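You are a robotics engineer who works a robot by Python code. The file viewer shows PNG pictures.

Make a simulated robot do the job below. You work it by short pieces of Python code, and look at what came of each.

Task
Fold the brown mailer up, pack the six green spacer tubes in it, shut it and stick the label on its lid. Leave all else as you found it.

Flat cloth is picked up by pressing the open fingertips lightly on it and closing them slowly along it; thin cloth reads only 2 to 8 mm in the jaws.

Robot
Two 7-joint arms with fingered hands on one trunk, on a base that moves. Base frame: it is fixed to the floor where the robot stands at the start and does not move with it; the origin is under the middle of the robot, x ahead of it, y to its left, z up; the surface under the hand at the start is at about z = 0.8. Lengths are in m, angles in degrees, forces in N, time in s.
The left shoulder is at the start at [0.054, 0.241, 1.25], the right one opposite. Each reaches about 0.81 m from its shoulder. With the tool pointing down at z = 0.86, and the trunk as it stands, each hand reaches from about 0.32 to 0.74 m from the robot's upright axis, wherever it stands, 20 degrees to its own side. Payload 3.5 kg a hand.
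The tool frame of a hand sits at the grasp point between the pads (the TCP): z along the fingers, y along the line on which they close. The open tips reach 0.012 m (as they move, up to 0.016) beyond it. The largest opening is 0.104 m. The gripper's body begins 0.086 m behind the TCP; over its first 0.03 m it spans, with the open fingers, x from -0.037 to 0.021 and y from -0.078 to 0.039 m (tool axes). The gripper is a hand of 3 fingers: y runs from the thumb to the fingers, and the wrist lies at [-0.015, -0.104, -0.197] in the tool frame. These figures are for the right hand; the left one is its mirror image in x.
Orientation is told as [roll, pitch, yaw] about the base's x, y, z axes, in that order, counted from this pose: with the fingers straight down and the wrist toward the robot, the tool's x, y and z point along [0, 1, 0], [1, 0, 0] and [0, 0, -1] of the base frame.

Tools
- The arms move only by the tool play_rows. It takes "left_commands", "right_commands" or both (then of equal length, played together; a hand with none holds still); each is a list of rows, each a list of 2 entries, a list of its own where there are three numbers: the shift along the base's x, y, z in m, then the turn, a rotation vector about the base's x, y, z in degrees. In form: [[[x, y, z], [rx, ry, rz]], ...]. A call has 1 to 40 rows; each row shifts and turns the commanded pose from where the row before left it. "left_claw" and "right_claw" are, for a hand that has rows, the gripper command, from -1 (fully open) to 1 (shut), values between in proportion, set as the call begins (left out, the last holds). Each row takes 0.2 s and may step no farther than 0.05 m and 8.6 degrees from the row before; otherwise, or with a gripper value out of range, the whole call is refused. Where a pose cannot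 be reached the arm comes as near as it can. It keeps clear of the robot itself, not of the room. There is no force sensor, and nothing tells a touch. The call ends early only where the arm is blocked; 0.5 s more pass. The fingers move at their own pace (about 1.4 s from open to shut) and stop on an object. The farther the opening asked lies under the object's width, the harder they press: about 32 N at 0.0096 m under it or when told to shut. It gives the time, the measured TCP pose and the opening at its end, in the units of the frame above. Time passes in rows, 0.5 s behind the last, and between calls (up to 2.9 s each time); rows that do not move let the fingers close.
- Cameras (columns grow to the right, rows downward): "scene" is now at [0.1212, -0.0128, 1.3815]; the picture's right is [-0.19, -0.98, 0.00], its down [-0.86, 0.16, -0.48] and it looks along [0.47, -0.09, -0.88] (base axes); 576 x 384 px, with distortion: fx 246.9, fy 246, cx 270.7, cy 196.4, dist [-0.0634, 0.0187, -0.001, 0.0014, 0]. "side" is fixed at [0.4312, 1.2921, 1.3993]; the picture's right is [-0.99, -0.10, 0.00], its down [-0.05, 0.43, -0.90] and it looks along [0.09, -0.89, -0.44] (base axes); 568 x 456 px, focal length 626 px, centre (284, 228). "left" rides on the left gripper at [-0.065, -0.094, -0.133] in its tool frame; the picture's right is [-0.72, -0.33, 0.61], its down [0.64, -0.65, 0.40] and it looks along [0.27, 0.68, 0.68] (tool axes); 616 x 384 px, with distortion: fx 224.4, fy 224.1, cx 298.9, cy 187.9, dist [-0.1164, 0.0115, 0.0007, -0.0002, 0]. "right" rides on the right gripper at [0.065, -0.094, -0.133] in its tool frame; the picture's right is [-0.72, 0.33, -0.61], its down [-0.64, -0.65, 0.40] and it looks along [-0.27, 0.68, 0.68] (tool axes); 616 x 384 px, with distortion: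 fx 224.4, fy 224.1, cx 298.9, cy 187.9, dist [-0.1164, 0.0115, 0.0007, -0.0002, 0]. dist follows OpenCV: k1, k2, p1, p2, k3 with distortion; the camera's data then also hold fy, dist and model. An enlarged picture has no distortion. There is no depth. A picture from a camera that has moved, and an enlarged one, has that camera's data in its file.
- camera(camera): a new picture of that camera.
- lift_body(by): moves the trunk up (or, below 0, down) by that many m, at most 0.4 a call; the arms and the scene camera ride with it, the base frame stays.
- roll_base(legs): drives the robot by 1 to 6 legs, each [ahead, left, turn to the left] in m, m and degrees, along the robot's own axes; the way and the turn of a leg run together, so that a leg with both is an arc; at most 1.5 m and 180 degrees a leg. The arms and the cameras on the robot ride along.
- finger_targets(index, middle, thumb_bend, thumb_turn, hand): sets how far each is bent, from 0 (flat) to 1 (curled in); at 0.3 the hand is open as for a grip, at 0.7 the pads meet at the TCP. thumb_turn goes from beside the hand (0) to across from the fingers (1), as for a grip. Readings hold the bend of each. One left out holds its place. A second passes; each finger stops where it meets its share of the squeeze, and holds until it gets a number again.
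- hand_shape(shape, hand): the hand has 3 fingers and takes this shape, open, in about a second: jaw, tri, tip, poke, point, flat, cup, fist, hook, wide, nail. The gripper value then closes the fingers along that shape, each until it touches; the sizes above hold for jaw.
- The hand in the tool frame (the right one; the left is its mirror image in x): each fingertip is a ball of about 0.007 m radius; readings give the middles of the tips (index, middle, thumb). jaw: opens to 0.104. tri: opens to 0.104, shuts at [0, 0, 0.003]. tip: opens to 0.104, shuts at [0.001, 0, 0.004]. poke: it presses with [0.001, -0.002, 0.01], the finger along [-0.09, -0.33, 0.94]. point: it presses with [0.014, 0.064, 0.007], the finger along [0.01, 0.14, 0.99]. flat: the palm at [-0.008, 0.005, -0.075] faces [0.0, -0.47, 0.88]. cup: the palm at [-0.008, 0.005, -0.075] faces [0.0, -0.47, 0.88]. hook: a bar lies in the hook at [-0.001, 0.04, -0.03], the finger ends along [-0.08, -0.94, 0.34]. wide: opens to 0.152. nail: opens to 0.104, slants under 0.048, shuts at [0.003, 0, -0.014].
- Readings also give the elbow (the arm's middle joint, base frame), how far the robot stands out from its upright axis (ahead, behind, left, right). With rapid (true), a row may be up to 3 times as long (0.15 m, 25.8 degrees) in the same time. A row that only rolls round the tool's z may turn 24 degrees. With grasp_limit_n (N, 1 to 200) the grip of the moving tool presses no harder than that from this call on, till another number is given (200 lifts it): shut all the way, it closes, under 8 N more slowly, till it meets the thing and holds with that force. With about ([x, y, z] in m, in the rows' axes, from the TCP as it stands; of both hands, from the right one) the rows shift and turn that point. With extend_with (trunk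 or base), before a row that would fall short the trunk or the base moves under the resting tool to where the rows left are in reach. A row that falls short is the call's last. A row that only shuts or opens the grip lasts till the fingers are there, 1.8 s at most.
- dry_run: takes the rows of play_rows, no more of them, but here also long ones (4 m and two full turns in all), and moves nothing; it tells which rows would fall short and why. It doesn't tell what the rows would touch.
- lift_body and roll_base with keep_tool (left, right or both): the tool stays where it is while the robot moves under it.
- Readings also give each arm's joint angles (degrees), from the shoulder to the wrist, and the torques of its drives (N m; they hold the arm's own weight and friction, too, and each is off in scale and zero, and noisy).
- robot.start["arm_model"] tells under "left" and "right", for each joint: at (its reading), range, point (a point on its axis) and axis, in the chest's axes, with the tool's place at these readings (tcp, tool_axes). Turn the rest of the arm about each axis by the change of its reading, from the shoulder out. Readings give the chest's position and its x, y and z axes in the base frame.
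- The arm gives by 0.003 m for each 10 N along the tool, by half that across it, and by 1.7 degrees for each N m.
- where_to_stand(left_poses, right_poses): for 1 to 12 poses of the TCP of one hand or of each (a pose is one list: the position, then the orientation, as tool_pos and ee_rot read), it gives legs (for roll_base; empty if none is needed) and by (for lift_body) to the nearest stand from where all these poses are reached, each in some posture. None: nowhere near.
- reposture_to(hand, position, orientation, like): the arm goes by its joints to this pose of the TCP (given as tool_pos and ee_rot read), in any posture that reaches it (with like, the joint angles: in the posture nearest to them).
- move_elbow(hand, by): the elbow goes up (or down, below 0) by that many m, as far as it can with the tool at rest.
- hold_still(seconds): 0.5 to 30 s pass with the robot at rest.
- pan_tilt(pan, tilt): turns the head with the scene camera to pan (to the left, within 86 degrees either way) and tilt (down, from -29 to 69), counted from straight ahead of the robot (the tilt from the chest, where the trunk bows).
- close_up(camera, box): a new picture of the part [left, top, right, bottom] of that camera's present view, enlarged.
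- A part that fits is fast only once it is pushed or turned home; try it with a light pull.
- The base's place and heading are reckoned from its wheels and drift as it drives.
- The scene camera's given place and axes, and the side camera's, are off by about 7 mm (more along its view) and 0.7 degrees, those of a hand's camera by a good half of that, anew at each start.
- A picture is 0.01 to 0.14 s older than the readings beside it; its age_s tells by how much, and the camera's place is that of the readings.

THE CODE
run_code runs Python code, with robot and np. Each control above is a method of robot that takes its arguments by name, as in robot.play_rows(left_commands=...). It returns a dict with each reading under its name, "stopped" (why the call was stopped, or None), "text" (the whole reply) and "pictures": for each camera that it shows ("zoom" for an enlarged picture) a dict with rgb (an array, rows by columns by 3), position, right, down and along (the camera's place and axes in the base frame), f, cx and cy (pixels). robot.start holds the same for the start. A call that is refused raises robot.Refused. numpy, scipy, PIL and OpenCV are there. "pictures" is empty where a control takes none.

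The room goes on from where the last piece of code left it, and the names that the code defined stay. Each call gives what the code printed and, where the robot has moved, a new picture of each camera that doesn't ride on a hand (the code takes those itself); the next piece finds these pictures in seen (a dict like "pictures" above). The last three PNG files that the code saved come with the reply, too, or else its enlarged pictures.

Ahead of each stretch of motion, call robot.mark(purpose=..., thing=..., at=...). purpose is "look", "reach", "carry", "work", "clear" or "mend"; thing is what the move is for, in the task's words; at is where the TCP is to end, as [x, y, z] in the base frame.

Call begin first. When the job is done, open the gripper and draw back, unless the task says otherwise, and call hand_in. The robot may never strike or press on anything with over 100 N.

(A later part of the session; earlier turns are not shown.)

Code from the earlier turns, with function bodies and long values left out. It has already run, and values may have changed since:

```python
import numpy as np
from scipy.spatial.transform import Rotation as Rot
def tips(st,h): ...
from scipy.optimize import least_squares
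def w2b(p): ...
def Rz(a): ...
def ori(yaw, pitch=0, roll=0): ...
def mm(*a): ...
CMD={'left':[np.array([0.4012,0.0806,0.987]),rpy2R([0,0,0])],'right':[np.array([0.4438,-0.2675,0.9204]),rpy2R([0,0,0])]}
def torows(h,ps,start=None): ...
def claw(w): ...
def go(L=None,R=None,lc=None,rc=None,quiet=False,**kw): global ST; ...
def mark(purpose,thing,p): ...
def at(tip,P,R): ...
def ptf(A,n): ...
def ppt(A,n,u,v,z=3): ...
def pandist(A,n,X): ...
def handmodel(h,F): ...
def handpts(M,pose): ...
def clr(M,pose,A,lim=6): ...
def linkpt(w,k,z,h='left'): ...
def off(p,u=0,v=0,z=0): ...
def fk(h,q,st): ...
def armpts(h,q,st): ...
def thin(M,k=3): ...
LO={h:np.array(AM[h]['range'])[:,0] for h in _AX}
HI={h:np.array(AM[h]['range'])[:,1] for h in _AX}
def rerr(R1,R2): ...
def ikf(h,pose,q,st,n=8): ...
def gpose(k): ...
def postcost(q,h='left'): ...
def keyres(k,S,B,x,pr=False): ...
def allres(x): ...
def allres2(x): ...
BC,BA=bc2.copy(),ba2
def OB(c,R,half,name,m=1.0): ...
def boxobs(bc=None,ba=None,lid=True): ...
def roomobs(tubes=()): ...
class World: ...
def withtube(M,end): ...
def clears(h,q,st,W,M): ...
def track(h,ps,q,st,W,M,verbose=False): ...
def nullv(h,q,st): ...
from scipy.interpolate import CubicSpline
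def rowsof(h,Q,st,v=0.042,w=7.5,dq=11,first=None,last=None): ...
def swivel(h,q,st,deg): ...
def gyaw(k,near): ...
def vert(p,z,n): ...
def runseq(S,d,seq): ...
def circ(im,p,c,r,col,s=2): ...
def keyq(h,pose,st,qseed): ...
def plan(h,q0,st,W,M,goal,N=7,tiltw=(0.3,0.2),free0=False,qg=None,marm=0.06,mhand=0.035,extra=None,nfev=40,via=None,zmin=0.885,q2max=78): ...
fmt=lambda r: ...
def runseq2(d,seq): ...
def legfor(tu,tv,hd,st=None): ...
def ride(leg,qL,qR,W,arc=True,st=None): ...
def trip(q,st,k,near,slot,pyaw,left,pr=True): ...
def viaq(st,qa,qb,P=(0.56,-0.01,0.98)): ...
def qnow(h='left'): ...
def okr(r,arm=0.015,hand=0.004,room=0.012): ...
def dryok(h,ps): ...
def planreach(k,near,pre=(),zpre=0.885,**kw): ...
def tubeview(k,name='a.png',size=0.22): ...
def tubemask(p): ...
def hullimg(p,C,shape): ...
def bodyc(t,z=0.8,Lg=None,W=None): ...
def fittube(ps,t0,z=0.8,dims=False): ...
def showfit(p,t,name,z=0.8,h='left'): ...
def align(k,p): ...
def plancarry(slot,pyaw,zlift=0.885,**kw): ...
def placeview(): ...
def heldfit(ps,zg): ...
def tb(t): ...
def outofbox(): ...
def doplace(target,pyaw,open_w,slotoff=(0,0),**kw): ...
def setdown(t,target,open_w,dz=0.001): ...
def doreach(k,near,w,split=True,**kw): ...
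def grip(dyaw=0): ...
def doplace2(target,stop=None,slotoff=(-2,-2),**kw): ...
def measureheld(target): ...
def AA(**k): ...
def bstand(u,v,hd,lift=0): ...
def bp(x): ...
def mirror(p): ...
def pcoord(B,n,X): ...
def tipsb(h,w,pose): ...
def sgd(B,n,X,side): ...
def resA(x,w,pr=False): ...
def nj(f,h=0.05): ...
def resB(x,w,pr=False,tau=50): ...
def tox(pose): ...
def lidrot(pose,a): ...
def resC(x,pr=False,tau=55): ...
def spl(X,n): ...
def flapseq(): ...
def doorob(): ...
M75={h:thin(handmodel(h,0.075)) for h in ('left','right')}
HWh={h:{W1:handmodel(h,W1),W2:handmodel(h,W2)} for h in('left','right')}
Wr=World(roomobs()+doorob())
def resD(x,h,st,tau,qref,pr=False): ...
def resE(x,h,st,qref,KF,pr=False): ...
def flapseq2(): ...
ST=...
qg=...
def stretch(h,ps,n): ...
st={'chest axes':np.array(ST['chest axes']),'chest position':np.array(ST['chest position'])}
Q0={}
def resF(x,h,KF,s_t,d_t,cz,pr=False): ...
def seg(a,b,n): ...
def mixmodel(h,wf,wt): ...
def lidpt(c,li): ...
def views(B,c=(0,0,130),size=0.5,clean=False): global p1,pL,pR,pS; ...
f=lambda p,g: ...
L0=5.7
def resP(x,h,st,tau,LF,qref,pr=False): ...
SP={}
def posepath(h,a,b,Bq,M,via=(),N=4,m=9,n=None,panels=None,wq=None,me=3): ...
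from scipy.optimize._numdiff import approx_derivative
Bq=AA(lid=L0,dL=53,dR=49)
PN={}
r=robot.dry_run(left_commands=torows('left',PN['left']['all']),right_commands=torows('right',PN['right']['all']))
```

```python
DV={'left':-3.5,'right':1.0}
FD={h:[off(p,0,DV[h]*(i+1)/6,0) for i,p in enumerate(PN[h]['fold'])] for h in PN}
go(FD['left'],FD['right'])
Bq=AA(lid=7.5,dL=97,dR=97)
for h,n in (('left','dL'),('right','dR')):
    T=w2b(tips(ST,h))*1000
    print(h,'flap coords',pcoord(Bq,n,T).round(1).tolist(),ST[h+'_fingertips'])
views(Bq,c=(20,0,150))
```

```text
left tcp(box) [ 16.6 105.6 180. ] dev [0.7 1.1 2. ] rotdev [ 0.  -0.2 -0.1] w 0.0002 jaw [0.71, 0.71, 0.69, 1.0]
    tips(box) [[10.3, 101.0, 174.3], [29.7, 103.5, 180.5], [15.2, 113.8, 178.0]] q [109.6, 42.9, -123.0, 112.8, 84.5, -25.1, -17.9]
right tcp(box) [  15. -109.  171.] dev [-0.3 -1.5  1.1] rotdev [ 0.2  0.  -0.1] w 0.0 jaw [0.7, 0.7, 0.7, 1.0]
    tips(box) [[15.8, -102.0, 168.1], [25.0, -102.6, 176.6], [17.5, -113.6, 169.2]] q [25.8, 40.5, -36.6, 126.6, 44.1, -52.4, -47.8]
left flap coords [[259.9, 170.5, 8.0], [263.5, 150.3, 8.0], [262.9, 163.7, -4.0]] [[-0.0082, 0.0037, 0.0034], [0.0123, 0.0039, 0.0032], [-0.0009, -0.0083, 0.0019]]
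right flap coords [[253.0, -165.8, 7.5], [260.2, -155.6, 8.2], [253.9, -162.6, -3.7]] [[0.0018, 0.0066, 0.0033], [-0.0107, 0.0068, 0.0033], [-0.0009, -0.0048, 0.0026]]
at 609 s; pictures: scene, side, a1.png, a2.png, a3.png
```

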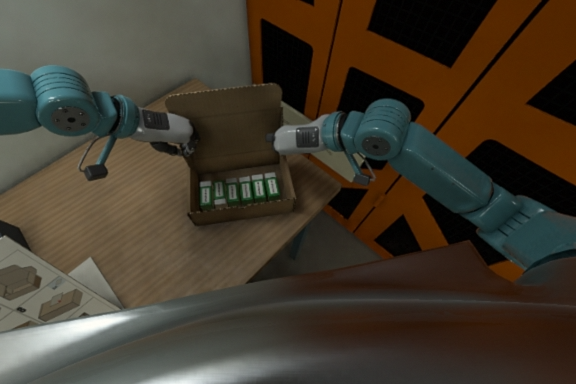

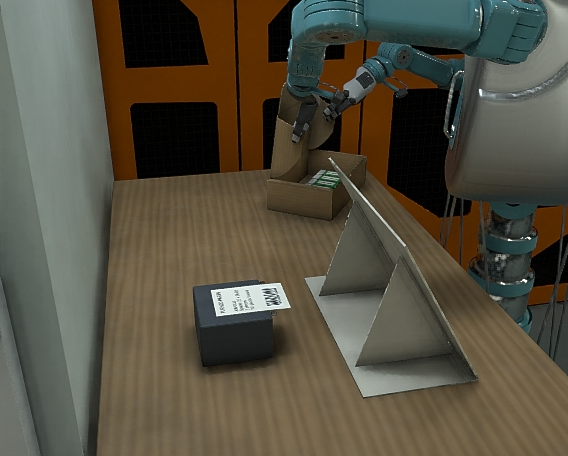

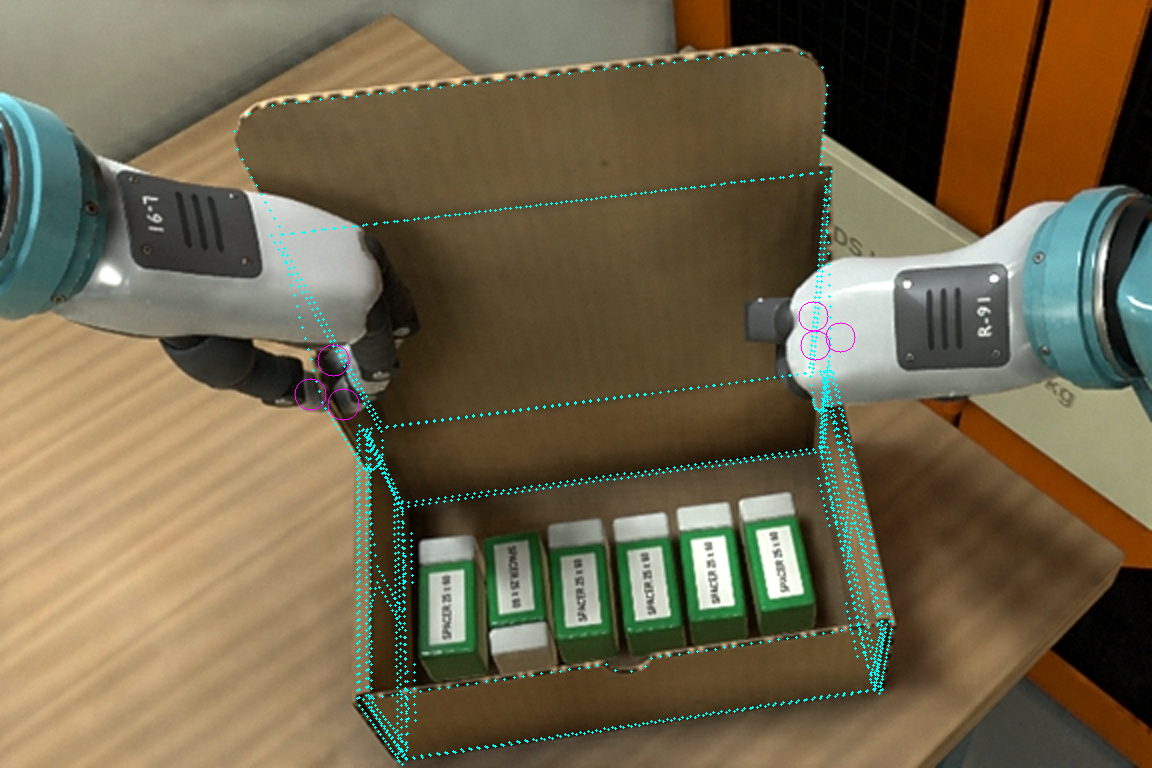

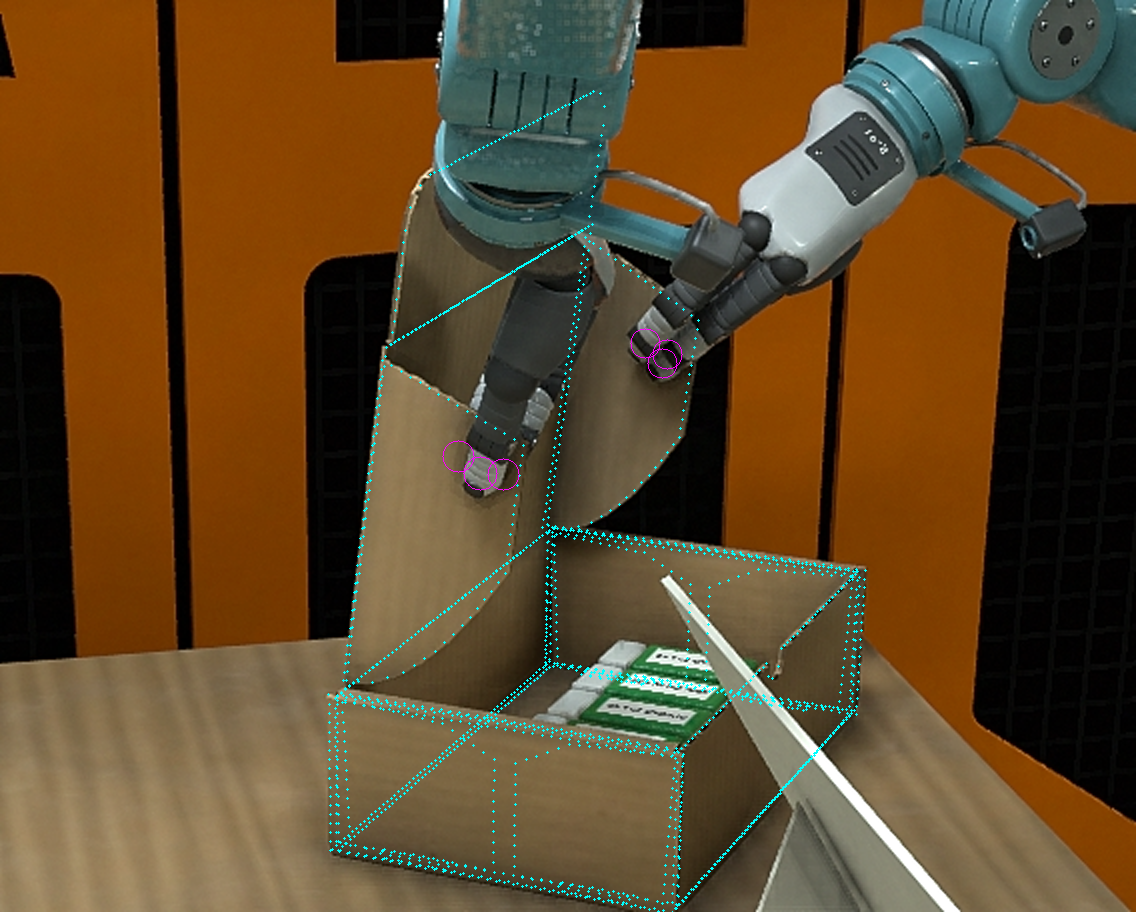

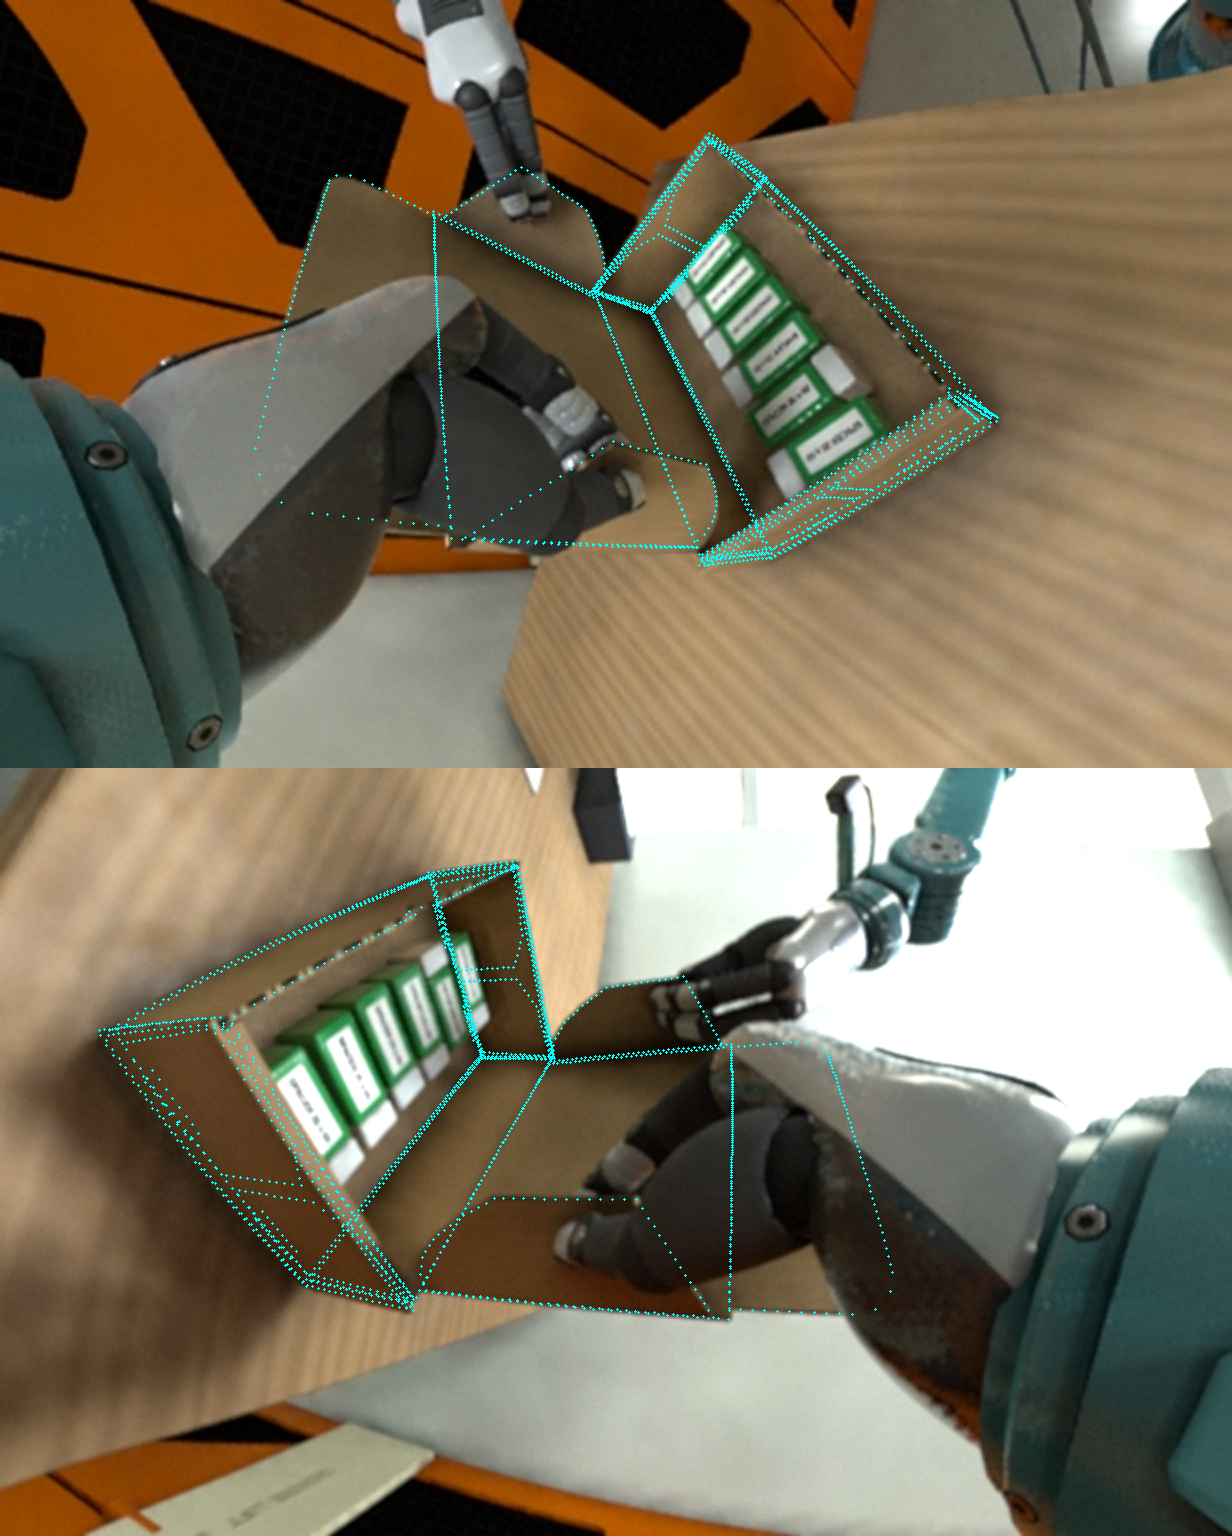

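```python
LW={h:[off(p,0,DV[h],0) for p in PN[h]['low']] for h in PN}
print(robot.dry_run(left_commands=torows('left',LW['left']),right_commands=torows('right',LW['right']))['text'][:60])
mark('work','lid of the mailer',LW['left'][-1][0])
go(LW['left'][:6],LW['right'][:6])
Bq=AA(lid=34.3,dL=97,dR=97)
for h,n in (('left','dL'),('right','dR')):
    T=w2b(tips(ST,h))*1000
    print(h,'flap coords',pcoord(Bq,n,T).round(1).tolist(),ST[h+'_fingertips'])
views(Bq,c=(0,0,130))
```

```text
every row is in reach
left fingertips at the last pose, as n
left tcp(box) [-23.3 104.6 142.1] dev [0.6 0.3 3.4] rotdev [-0.2 -0.2 -0. ] w 0.0001 jaw [0.71, 0.71, 0.69, 1.0]
    tips(box) [[-24.5, 99.3, 137.7], [-12.2, 102.3, 145.4], [-23.9, 112.4, 140.3]] q [90.4, 49.7, -113.7, 129.3, 26.9, -39.9, 12.1]
right tcp(box) [ -21.7 -108.   132.8] dev [-0.6 -1.   1.9] rotdev [ 0.1 -0.4  0.3] w 0.0 jaw [0.7, 0.7, 0.7, 1.0]
    tips(box) [[-19.0, -101.3, 130.5], [-14.4, -102.3, 142.1], [-19.0, -114.5, 132.3]] q [-3.8, 32.6, -33.4, 128.6, 0.6, -26.3, -51.9]
left flap coords [[262.5, 165.3, 10.3], [261.9, 150.6, 9.1], [264.3, 161.8, -2.4]] [[-0.0038, 0.0053, 0.0024], [0.0109, 0.0034, 0.0031], [-0.0009, -0.0077, 0.002]]
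right flap coords [[253.4, -164.6, 8.4], [260.4, -154.3, 8.7], [254.9, -162.0, -4.6]] [[0.0018, 0.0066, 0.0033], [-0.0107, 0.0068, 0.0033], [-0.0011, -0.0064, 0.0027]]
at 611 s; pictures: scene, side, a1.png, a2.png, a3.png
```

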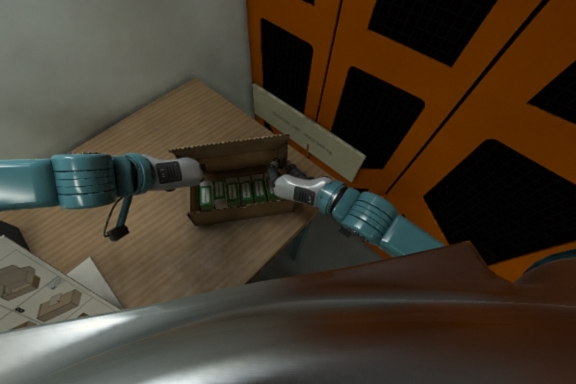

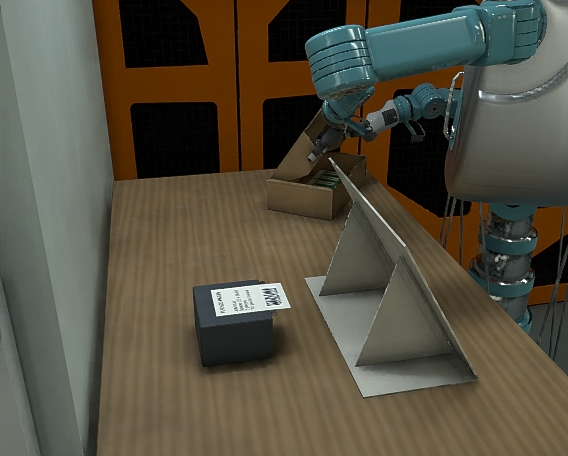

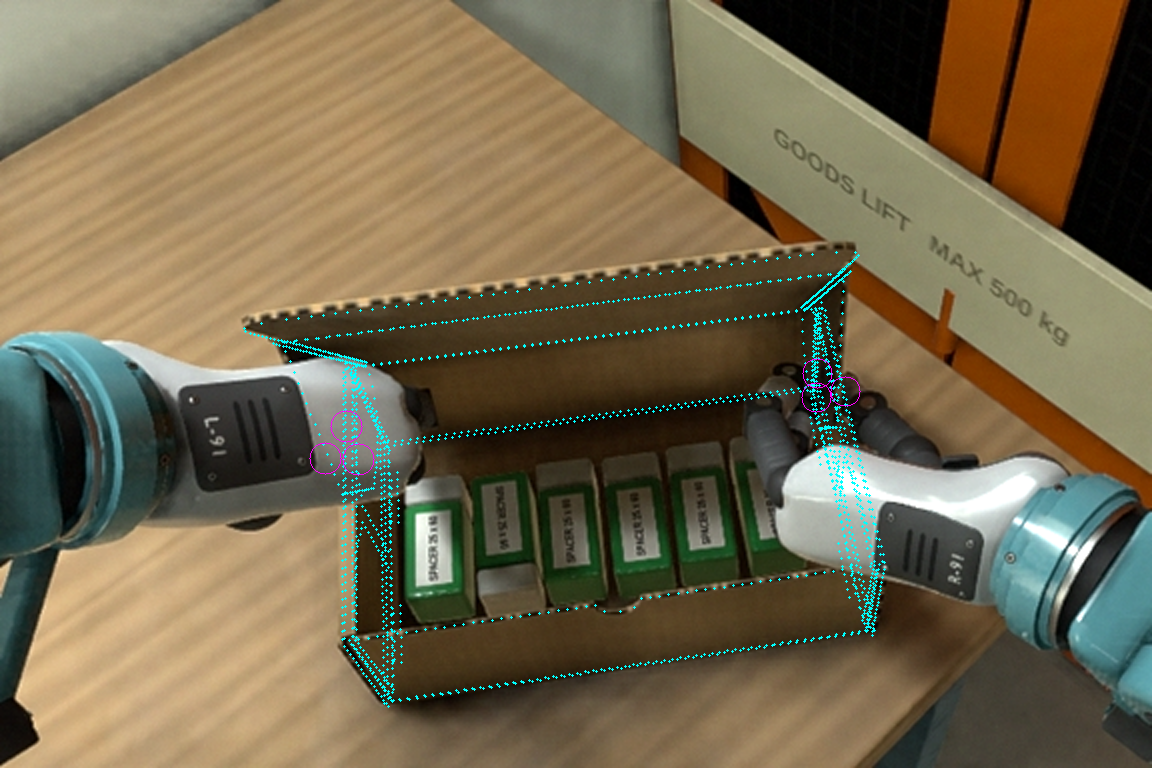

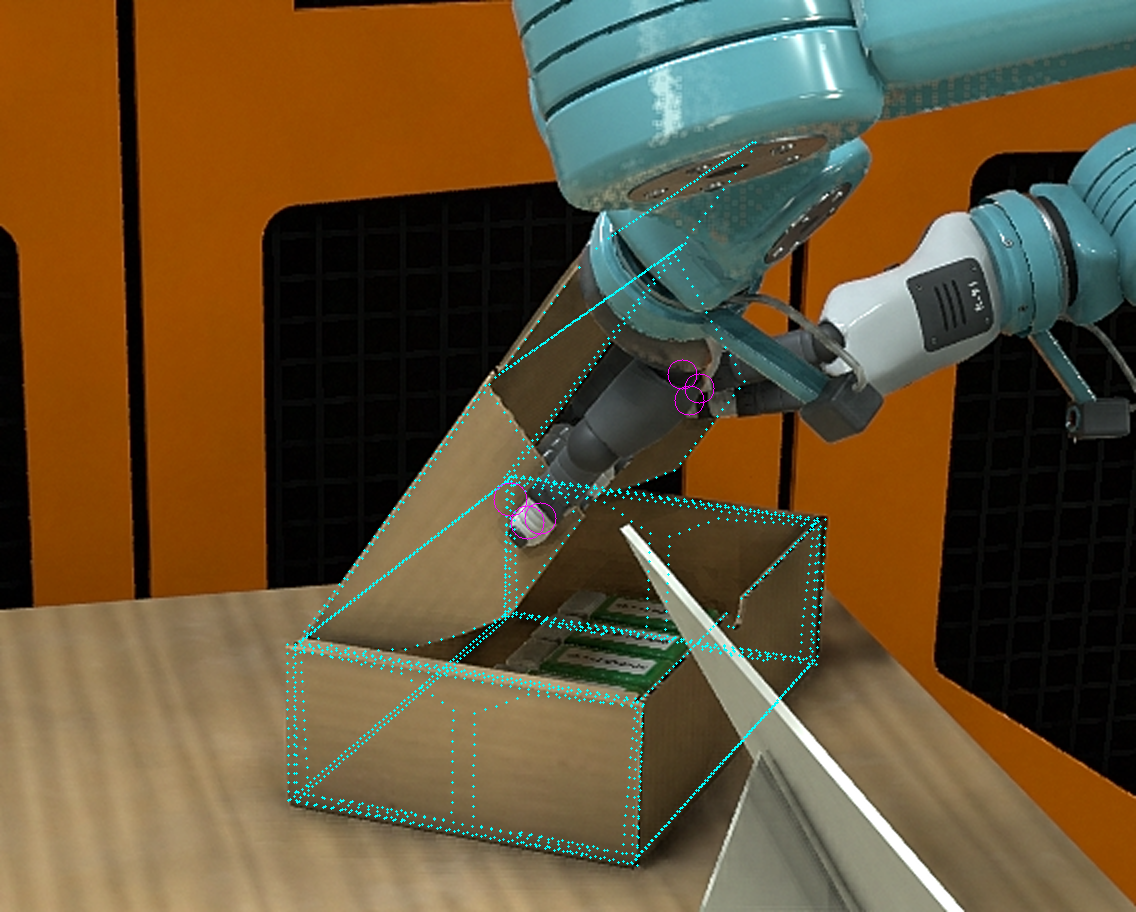

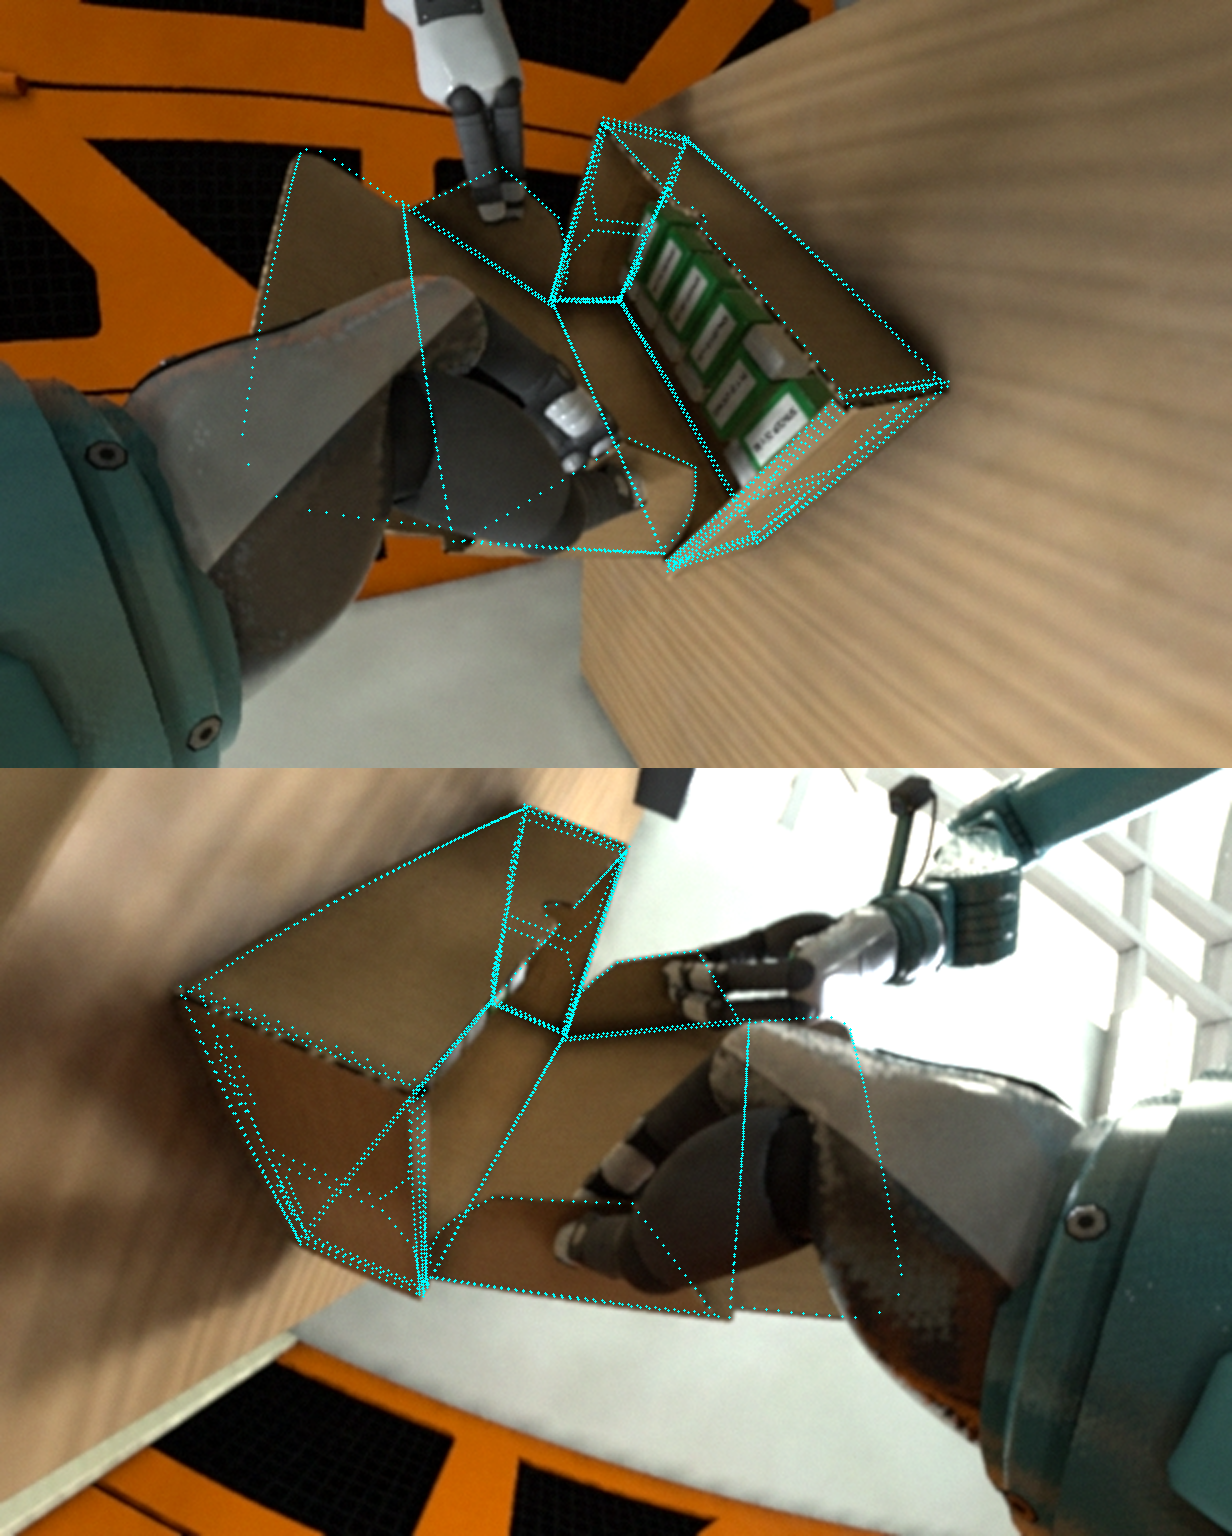

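```python
RE={h:LW[h][6:]+[lidrot(LW[h][-1],2)] for h in LW}
for h in RE: print(h,tox(RE[h][-1]).round(0),{k:v for k,v in clr(handmodel(h,0.003),RE[h][-1],AA(lid=49,dL=97,dR=97),14).items()},track(h,RE[h],qnow(h),st,Wr,M75[h] if isinstance(M75,dict) else M75)[:2])
t=robot.dry_run(left_commands=torows('left',RE['left']),right_commands=torows('right',RE['right']))['text']; print(t[:60])
if t.startswith('every row'):
    go(RE['left'],RE['right'])
    Bq=AA(lid=49,dL=97,dR=97)
    for h,n in (('left','dL'),('right','dR')):
        T=w2b(tips(ST,h))*1000
        print(h,'flap coords',pcoord(Bq,n,T).round(1).tolist(),ST[h+'_fingertips'])
    views(Bq,c=(-20,0,120))
```

```text
left [-37. 104. 109. -83.  -9.  47.] {'palm/tuck': 12.4, 'index/dL': 1.9, 'thumb/dL': -3.9, 'middle/dL': 4.7} (array([  77.8335,   46.2302, -114.5056,  131.746 ,    0.6928,  -54.2234,   14.9618]), {'err': 0.041, 'arm': 0.054, 'hand': 0.143, 'room': 0.143, 'q4': 130.29, 'lim': 12.251, 'dq': 7.994, 'ka': 'card', 'kh': 'card', 'kr': 'card'})
right [ -33. -107.  102.   87.   -4.  -84.] {'index/F': 13.1, 'index/dR': -0.3, 'thumb/dR': -1.2, 'middle/dR': 2.5} (array([-14.467 ,  22.6429, -29.5475, 118.798 , -19.2888,  -8.6794, -61.1112]), {'err': 0.06, 'arm': 0.34, 'hand': 0.353, 'room': 0.353, 'q4': 118.798, 'lim': 17.765, 'dq': 6.456, 'ka': 'door', 'kh': 'door', 'kr': 'door'})
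every row is in reach
left fingertips at the last pose, as n
left tcp(box) [-36.9 105.8 109.8] dev [0.4 1.7 0.8] rotdev [-0.2 -0.1 -0.1] w 0.0004 jaw [0.71, 0.71, 0.69, 1.0]
    tips(box) [[-37.2, 101.2, 104.6], [-26.9, 102.7, 115.1], [-36.9, 114.6, 108.9]] q [77.8, 46.9, -113.9, 132.1, 1.0, -53.9, 14.3]
right tcp(box) [ -30.8 -109.8  104.5] dev [ 1.9 -2.7  2.5] rotdev [-0.  -0.2 -0. ] w 0.0 jaw [0.7, 0.71, 0.7, 1.0]
    tips(box) [[-27.2, -103.4, 96.0], [-26.5, -104.1, 115.8], [-27.9, -116.4, 104.1]] q [-14.2, 23.2, -29.6, 119.4, -19.4, -9.0, -60.4]
left flap coords [[259.3, 168.7, 8.0], [258.4, 153.9, 8.4], [261.9, 163.6, -4.9]] [[-0.0038, 0.0053, 0.0024], [0.0109, 0.0034, 0.0031], [-0.001, -0.0085, 0.0023]]
right flap coords [[246.1, -168.3, 5.9], [258.5, -153.0, 7.0], [251.9, -161.2, -6.4]] [[0.0076, 0.0072, 0.004], [-0.012, 0.0052, 0.0026], [0.0005, -0.0064, 0.0033]]
at 612 s; pictures: scene, side, a1.png, a2.png, a3.png
```

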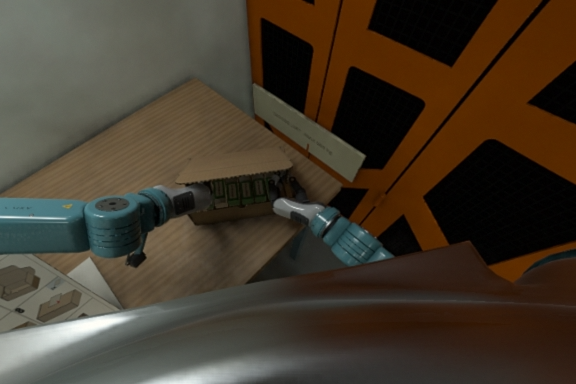

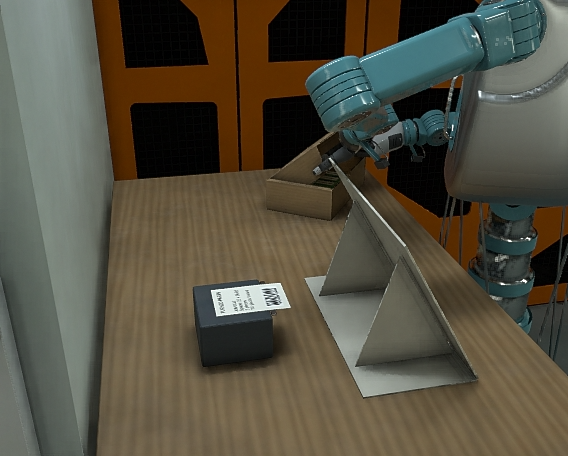

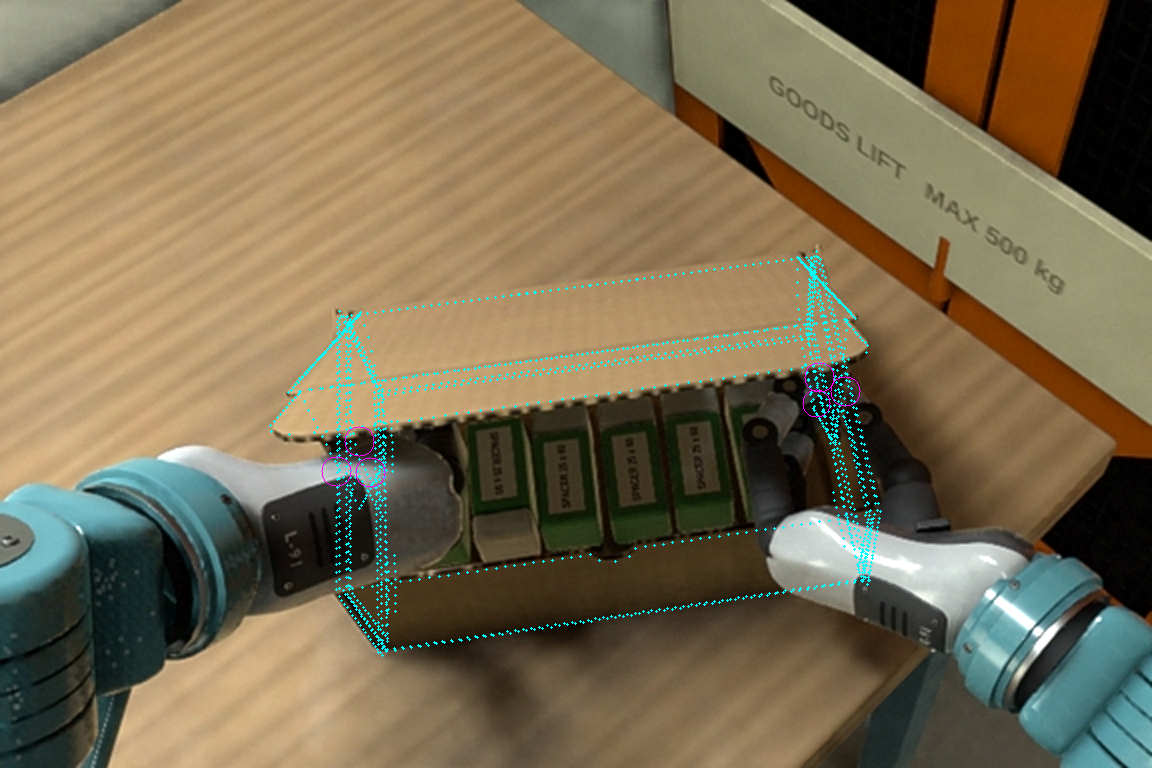

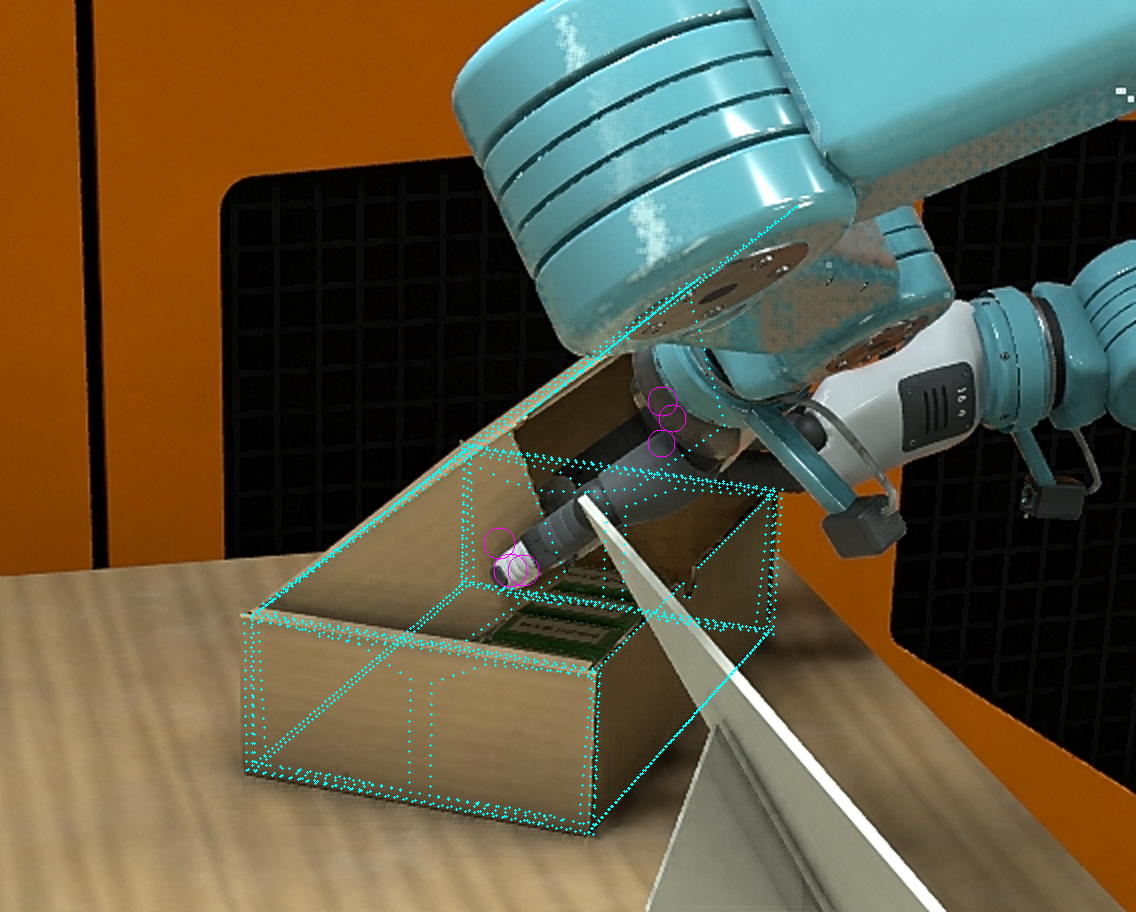

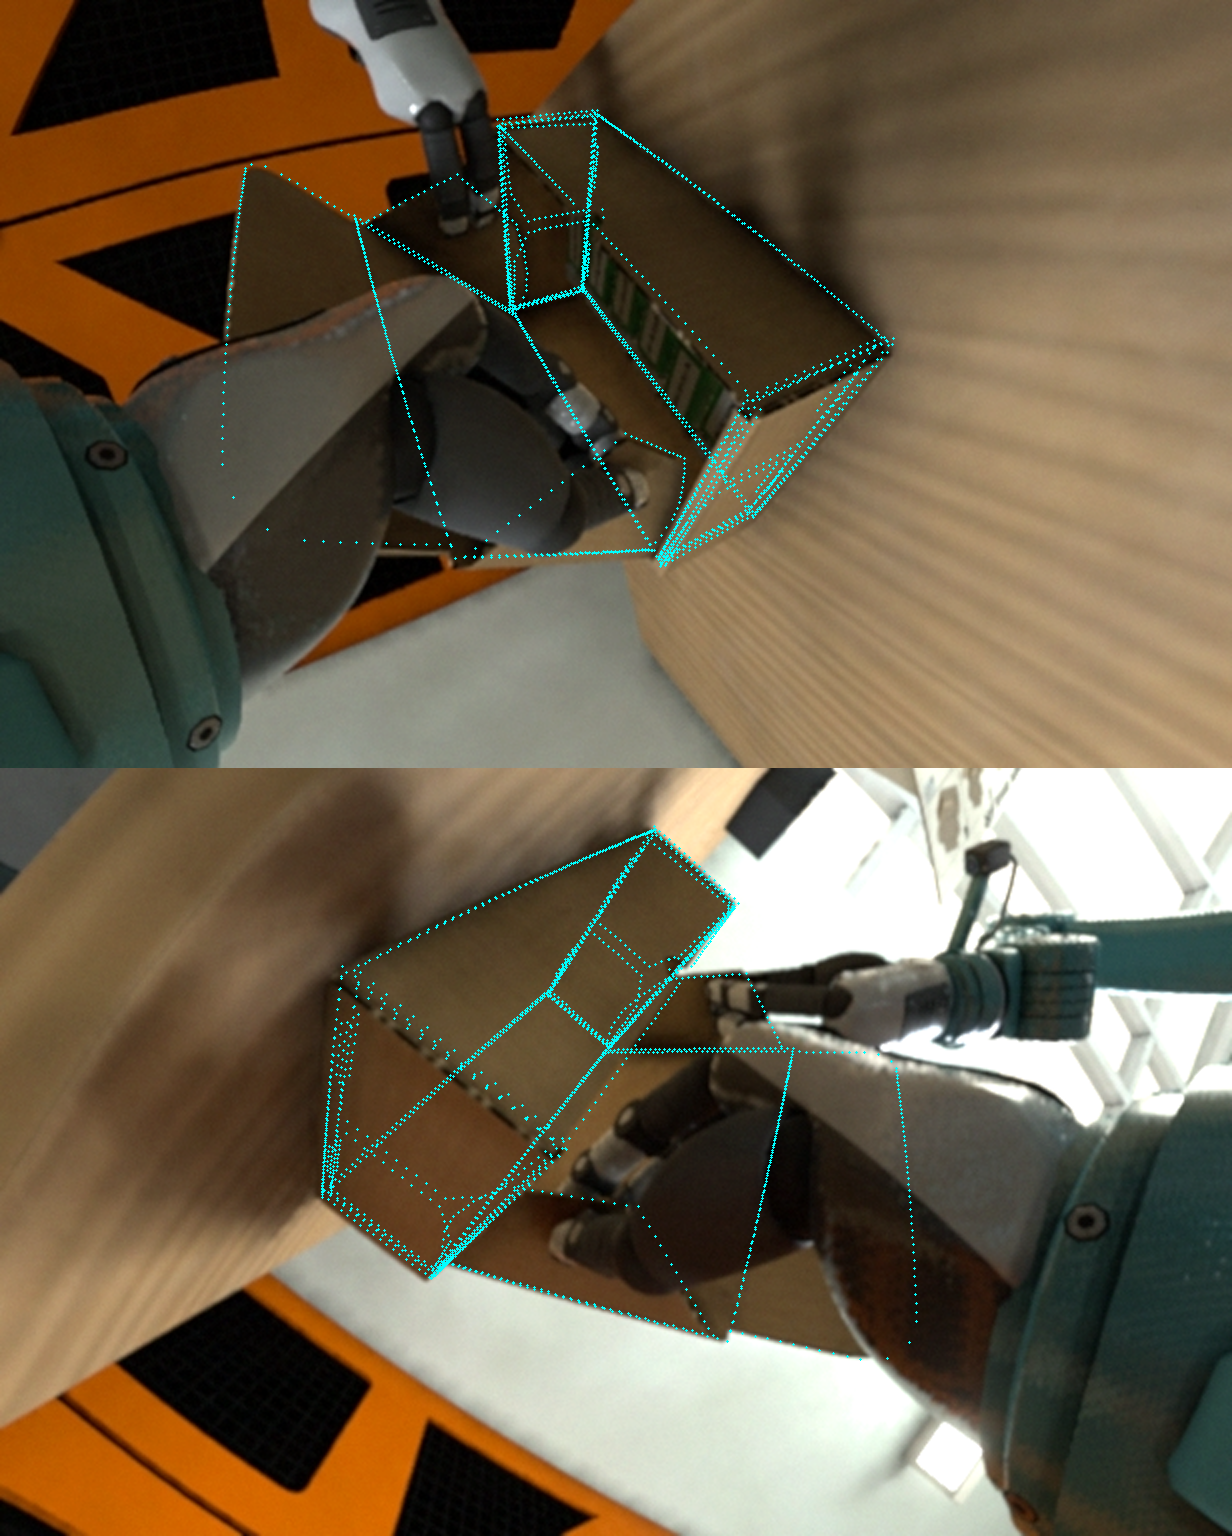

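```python
WT=0.065; h='left'
for w in (WT,0.03): 
    for hh in HWh: HWh[hh][w]=thin(handmodel(hh,w))
for hh in ('left','right'):
    q=qnow(hh)
    for _ in range(5): q,e=ikf(hh,CMD[hh],q,st)
    Q0[hh]=q
TK=[(48.5,0,44,0),(48.5,25,44,0),(48.5,50,44,0),(48.5,72,43,0),(50.5,92,42,0),(55,108,41,1),(62,108,40,1),(68.5,108,39,1)]
def tuckc(Bq,T): c=pcoord(Bq,'tuck',T); return np.array([c[0]-305.4,c[1],c[2]])
def resT(x,pr=False):
    o=[]; v_t=x[-1]; Q=x[:-1].reshape(-1,7); Rs=[]; M=HWh[h][WT]; th=M[0]=='thumb'; fi=(M[0]=='index')|(M[0]=='middle')
    for i,(li,tau,d_t,fc) in enumerate(TK):
        q=Q[i]; p,R,pts,P,r=armpts(h,q,st); pose=(p,R); Bq=AA(lid=li,tuck=tau,dL=89,dR=91); X=handpts(M,pose); T=tipsb(h,WT,pose); c=tuckc(Bq,T[2]); f=pcoord(Bq,'lid',T[:2])
        dt=sgd(Bq,'tuck',X,-1)-M[2]; dl=sgd(Bq,'lid',X,-1)-M[2]; dt[fi]=pandist(Bq,'tuck',X[fi])-M[2][fi]; dl[th]=pandist(Bq,'lid',X[th])-M[2][th]
        n=Rz(BA)@ptf(Bq,'tuck')[0][:,2]; nt=R.T@n; ang=np.degrees(np.arctan2(nt[1],nt[2])); side=np.degrees(np.arcsin(nt[0]))
        o+=[np.r_[(c[0]-d_t)*.8,(c[1]-v_t)*.6,(c[2]+7)*2,(f[:,2]+6.5)*(1.5 if fc else 0),np.maximum(0,f[:,2]+(6.5 if fc else 10)),np.maximum(0,-1.5-dt[th]),np.maximum(0,5-dt[~th])*.5,np.maximum(0,5-dl[~fi])*.5,
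                  max(0,-28-ang)*0.2,ang*0.01,side*0.08,np.maximum(0,5-pandist(Bq,'F',X)+M[2])*.5]]
        ca=(Wr.d(P)-r).min(); o+=[[max(0,0.08-ca)*200,max(0,45-q[3])*.1,max(0,q[3]-126)*.1,max(0,q[5]+20)*0.1,max(0,q[1]-72)*.1],np.maximum(0,LO[h]+15-q)*.25,np.maximum(0,q-HI[h]+15)*.25]; Rs.append(R)
        if pr: print(li,tau,tox(pose).round(0),q.round(0),'th',c.round(0),'ang %.0f %.0f'%(ang,side),'f',(f-[151.5,0,0]).round(0).tolist(),'arm %.3f'%ca,clr(M,pose,Bq,6))
    D=np.diff(Q,axis=0); o+=[D.ravel()*0.02,np.diff(Q,2,axis=0).ravel()*0.02,[nullv(h,(a+b)/2,st)@(b-a)*0.5 for a,b in zip(Q[:-1],Q[1:])],np.concatenate([rerr(a,b)[0] for a,b in zip(Rs[:-1],Rs[1:])])*0.06,[(v_t-15)*0.03,nullv(h,Q[0],st)@(Q[0]-qg)*0.1]]
    return np.concatenate(o)
# rough way to get the posture the controller will arrive in
way=[bp([-80,115,115,-80,-9,35]),bp([-115,115,150,-60,-9,20]),bp([-110,80,220,-35,-5,5]),bp([-30,20,225,-10,0,0])]
ps=[]; cur=tuple(CMD[h])
for p in way: ps+=seg(cur,p,4); cur=p
qg,o,_=track(h,ps,Q0[h],st,Wr,M75[h] if isinstance(M75,dict) else M75); print(qg.round(0),o)
q=qg; x0=[]
for li,tau,d_t,fc in TK:
    P=ppt(AA(lid=li,tuck=tau),'tuck',305.4+d_t,15,-7); p=at(linkpt(WT,'t',3,h)/1000,mm(P),ori(-10,0 if li<60 else 12,0))
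    for _ in range(8): q,e=ikf(h,p,q,st)
    x0.append(q)
s=least_squares(resT,np.r_[np.ravel(x0),15],diff_step=1e-4,max_nfev=30); XT=s.x; print(s.cost,XT[-1]); resT(XT,True);
```

```text
[ 88.  25. -89. 125.  47. -90.  87.] {'err': 3.871, 'arm': 0.059, 'hand': 0.145, 'room': 0.145, 'q4': 124.713, 'lim': 1.027, 'dq': 7.424, 'ka': 'card', 'kh': 'card', 'kr': 'card'}
1.4129620533028866 12.89868837084182
48.5 0 [-24.  13. 205.  -0. -13.  -1.] [ 88.  20. -87. 112.  59. -92.  89.] th [44. 13. -7.] ang -29 0 f [[128.0, 6.0, -44.0], [128.0, 24.0, -43.0]] arm 0.131 {'thumb/tuck': -1.2}
48.5 25 [-36.  13. 193.   0.  -8.   0.] [ 87.  20. -90. 117.  53. -93.  94.] th [44. 13. -7.] ang -8 -0 f [[131.0, 6.0, -30.0], [130.0, 24.0, -29.0]] arm 0.125 {'thumb/tuck': -1.2}
48.5 50 [-41.  13. 178.  -0.  -4.   0.] [ 85.  20. -94. 120.  45. -94.  99.] th [44. 13. -7.] ang 12 -0 f [[126.0, 6.0, -18.0], [125.0, 24.0, -17.0]] arm 0.117 {'thumb/tuck': -1.2}
48.5 72 [-38.  13. 164.  -0.   1.   1.] [ 84.  19. -98. 121.  38. -94. 101.] th [43. 13. -7.] ang 30 -0 f [[116.0, 6.0, -12.0], [116.0, 24.0, -12.0]] arm 0.110 {'index/lid': 5.4, 'thumb/tuck': -1.2}
50.5 92 [-32.  13. 149.  -0.   4.   1.] [  83.   18. -101.  121.   32.  -94.  103.] th [42. 13. -7.] ang 48 -0 f [[103.0, 6.0, -10.0], [103.0, 24.0, -10.0]] arm 0.103 {'index/lid': 3.0, 'thumb/tuck': -1.2}
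55 108 [-28.  13. 131.   0.   5.   1.] [  81.   18. -103.  118.   29.  -93.  104.] th [41. 13. -7.] ang 68 -1 f [[88.0, 7.0, -7.0], [88.0, 24.0, -7.0]] arm 0.096 {'index/lid': -0.5, 'middle/lid': 3.3, 'thumb/tuck': -1.2}
62 108 [-34.  13. 118.   0.  11.   1.] [  79.   16. -108.  120.   19.  -96.  109.] th [40. 13. -7.] ang 69 -1 f [[88.0, 7.0, -6.0], [87.0, 24.0, -7.0]] arm 0.088 {'index/lid': -0.5, 'middle/lid': 3.3, 'thumb/tuck': -1.2}
68.5 108 [-38.  12. 106.  -1.  17.   1.] [  77.   15. -113.  120.   11.  -98.  112.] th [39. 13. -7.] ang 70 0 f [[87.0, 6.0, -6.0], [87.0, 23.0, -7.0]] arm 0.080 {'index/lid': -0.5, 'middle/lid': 3.3, 'thumb/tuck': -1.2}
at 612 s; pictures: none, as the robot has not moved
```

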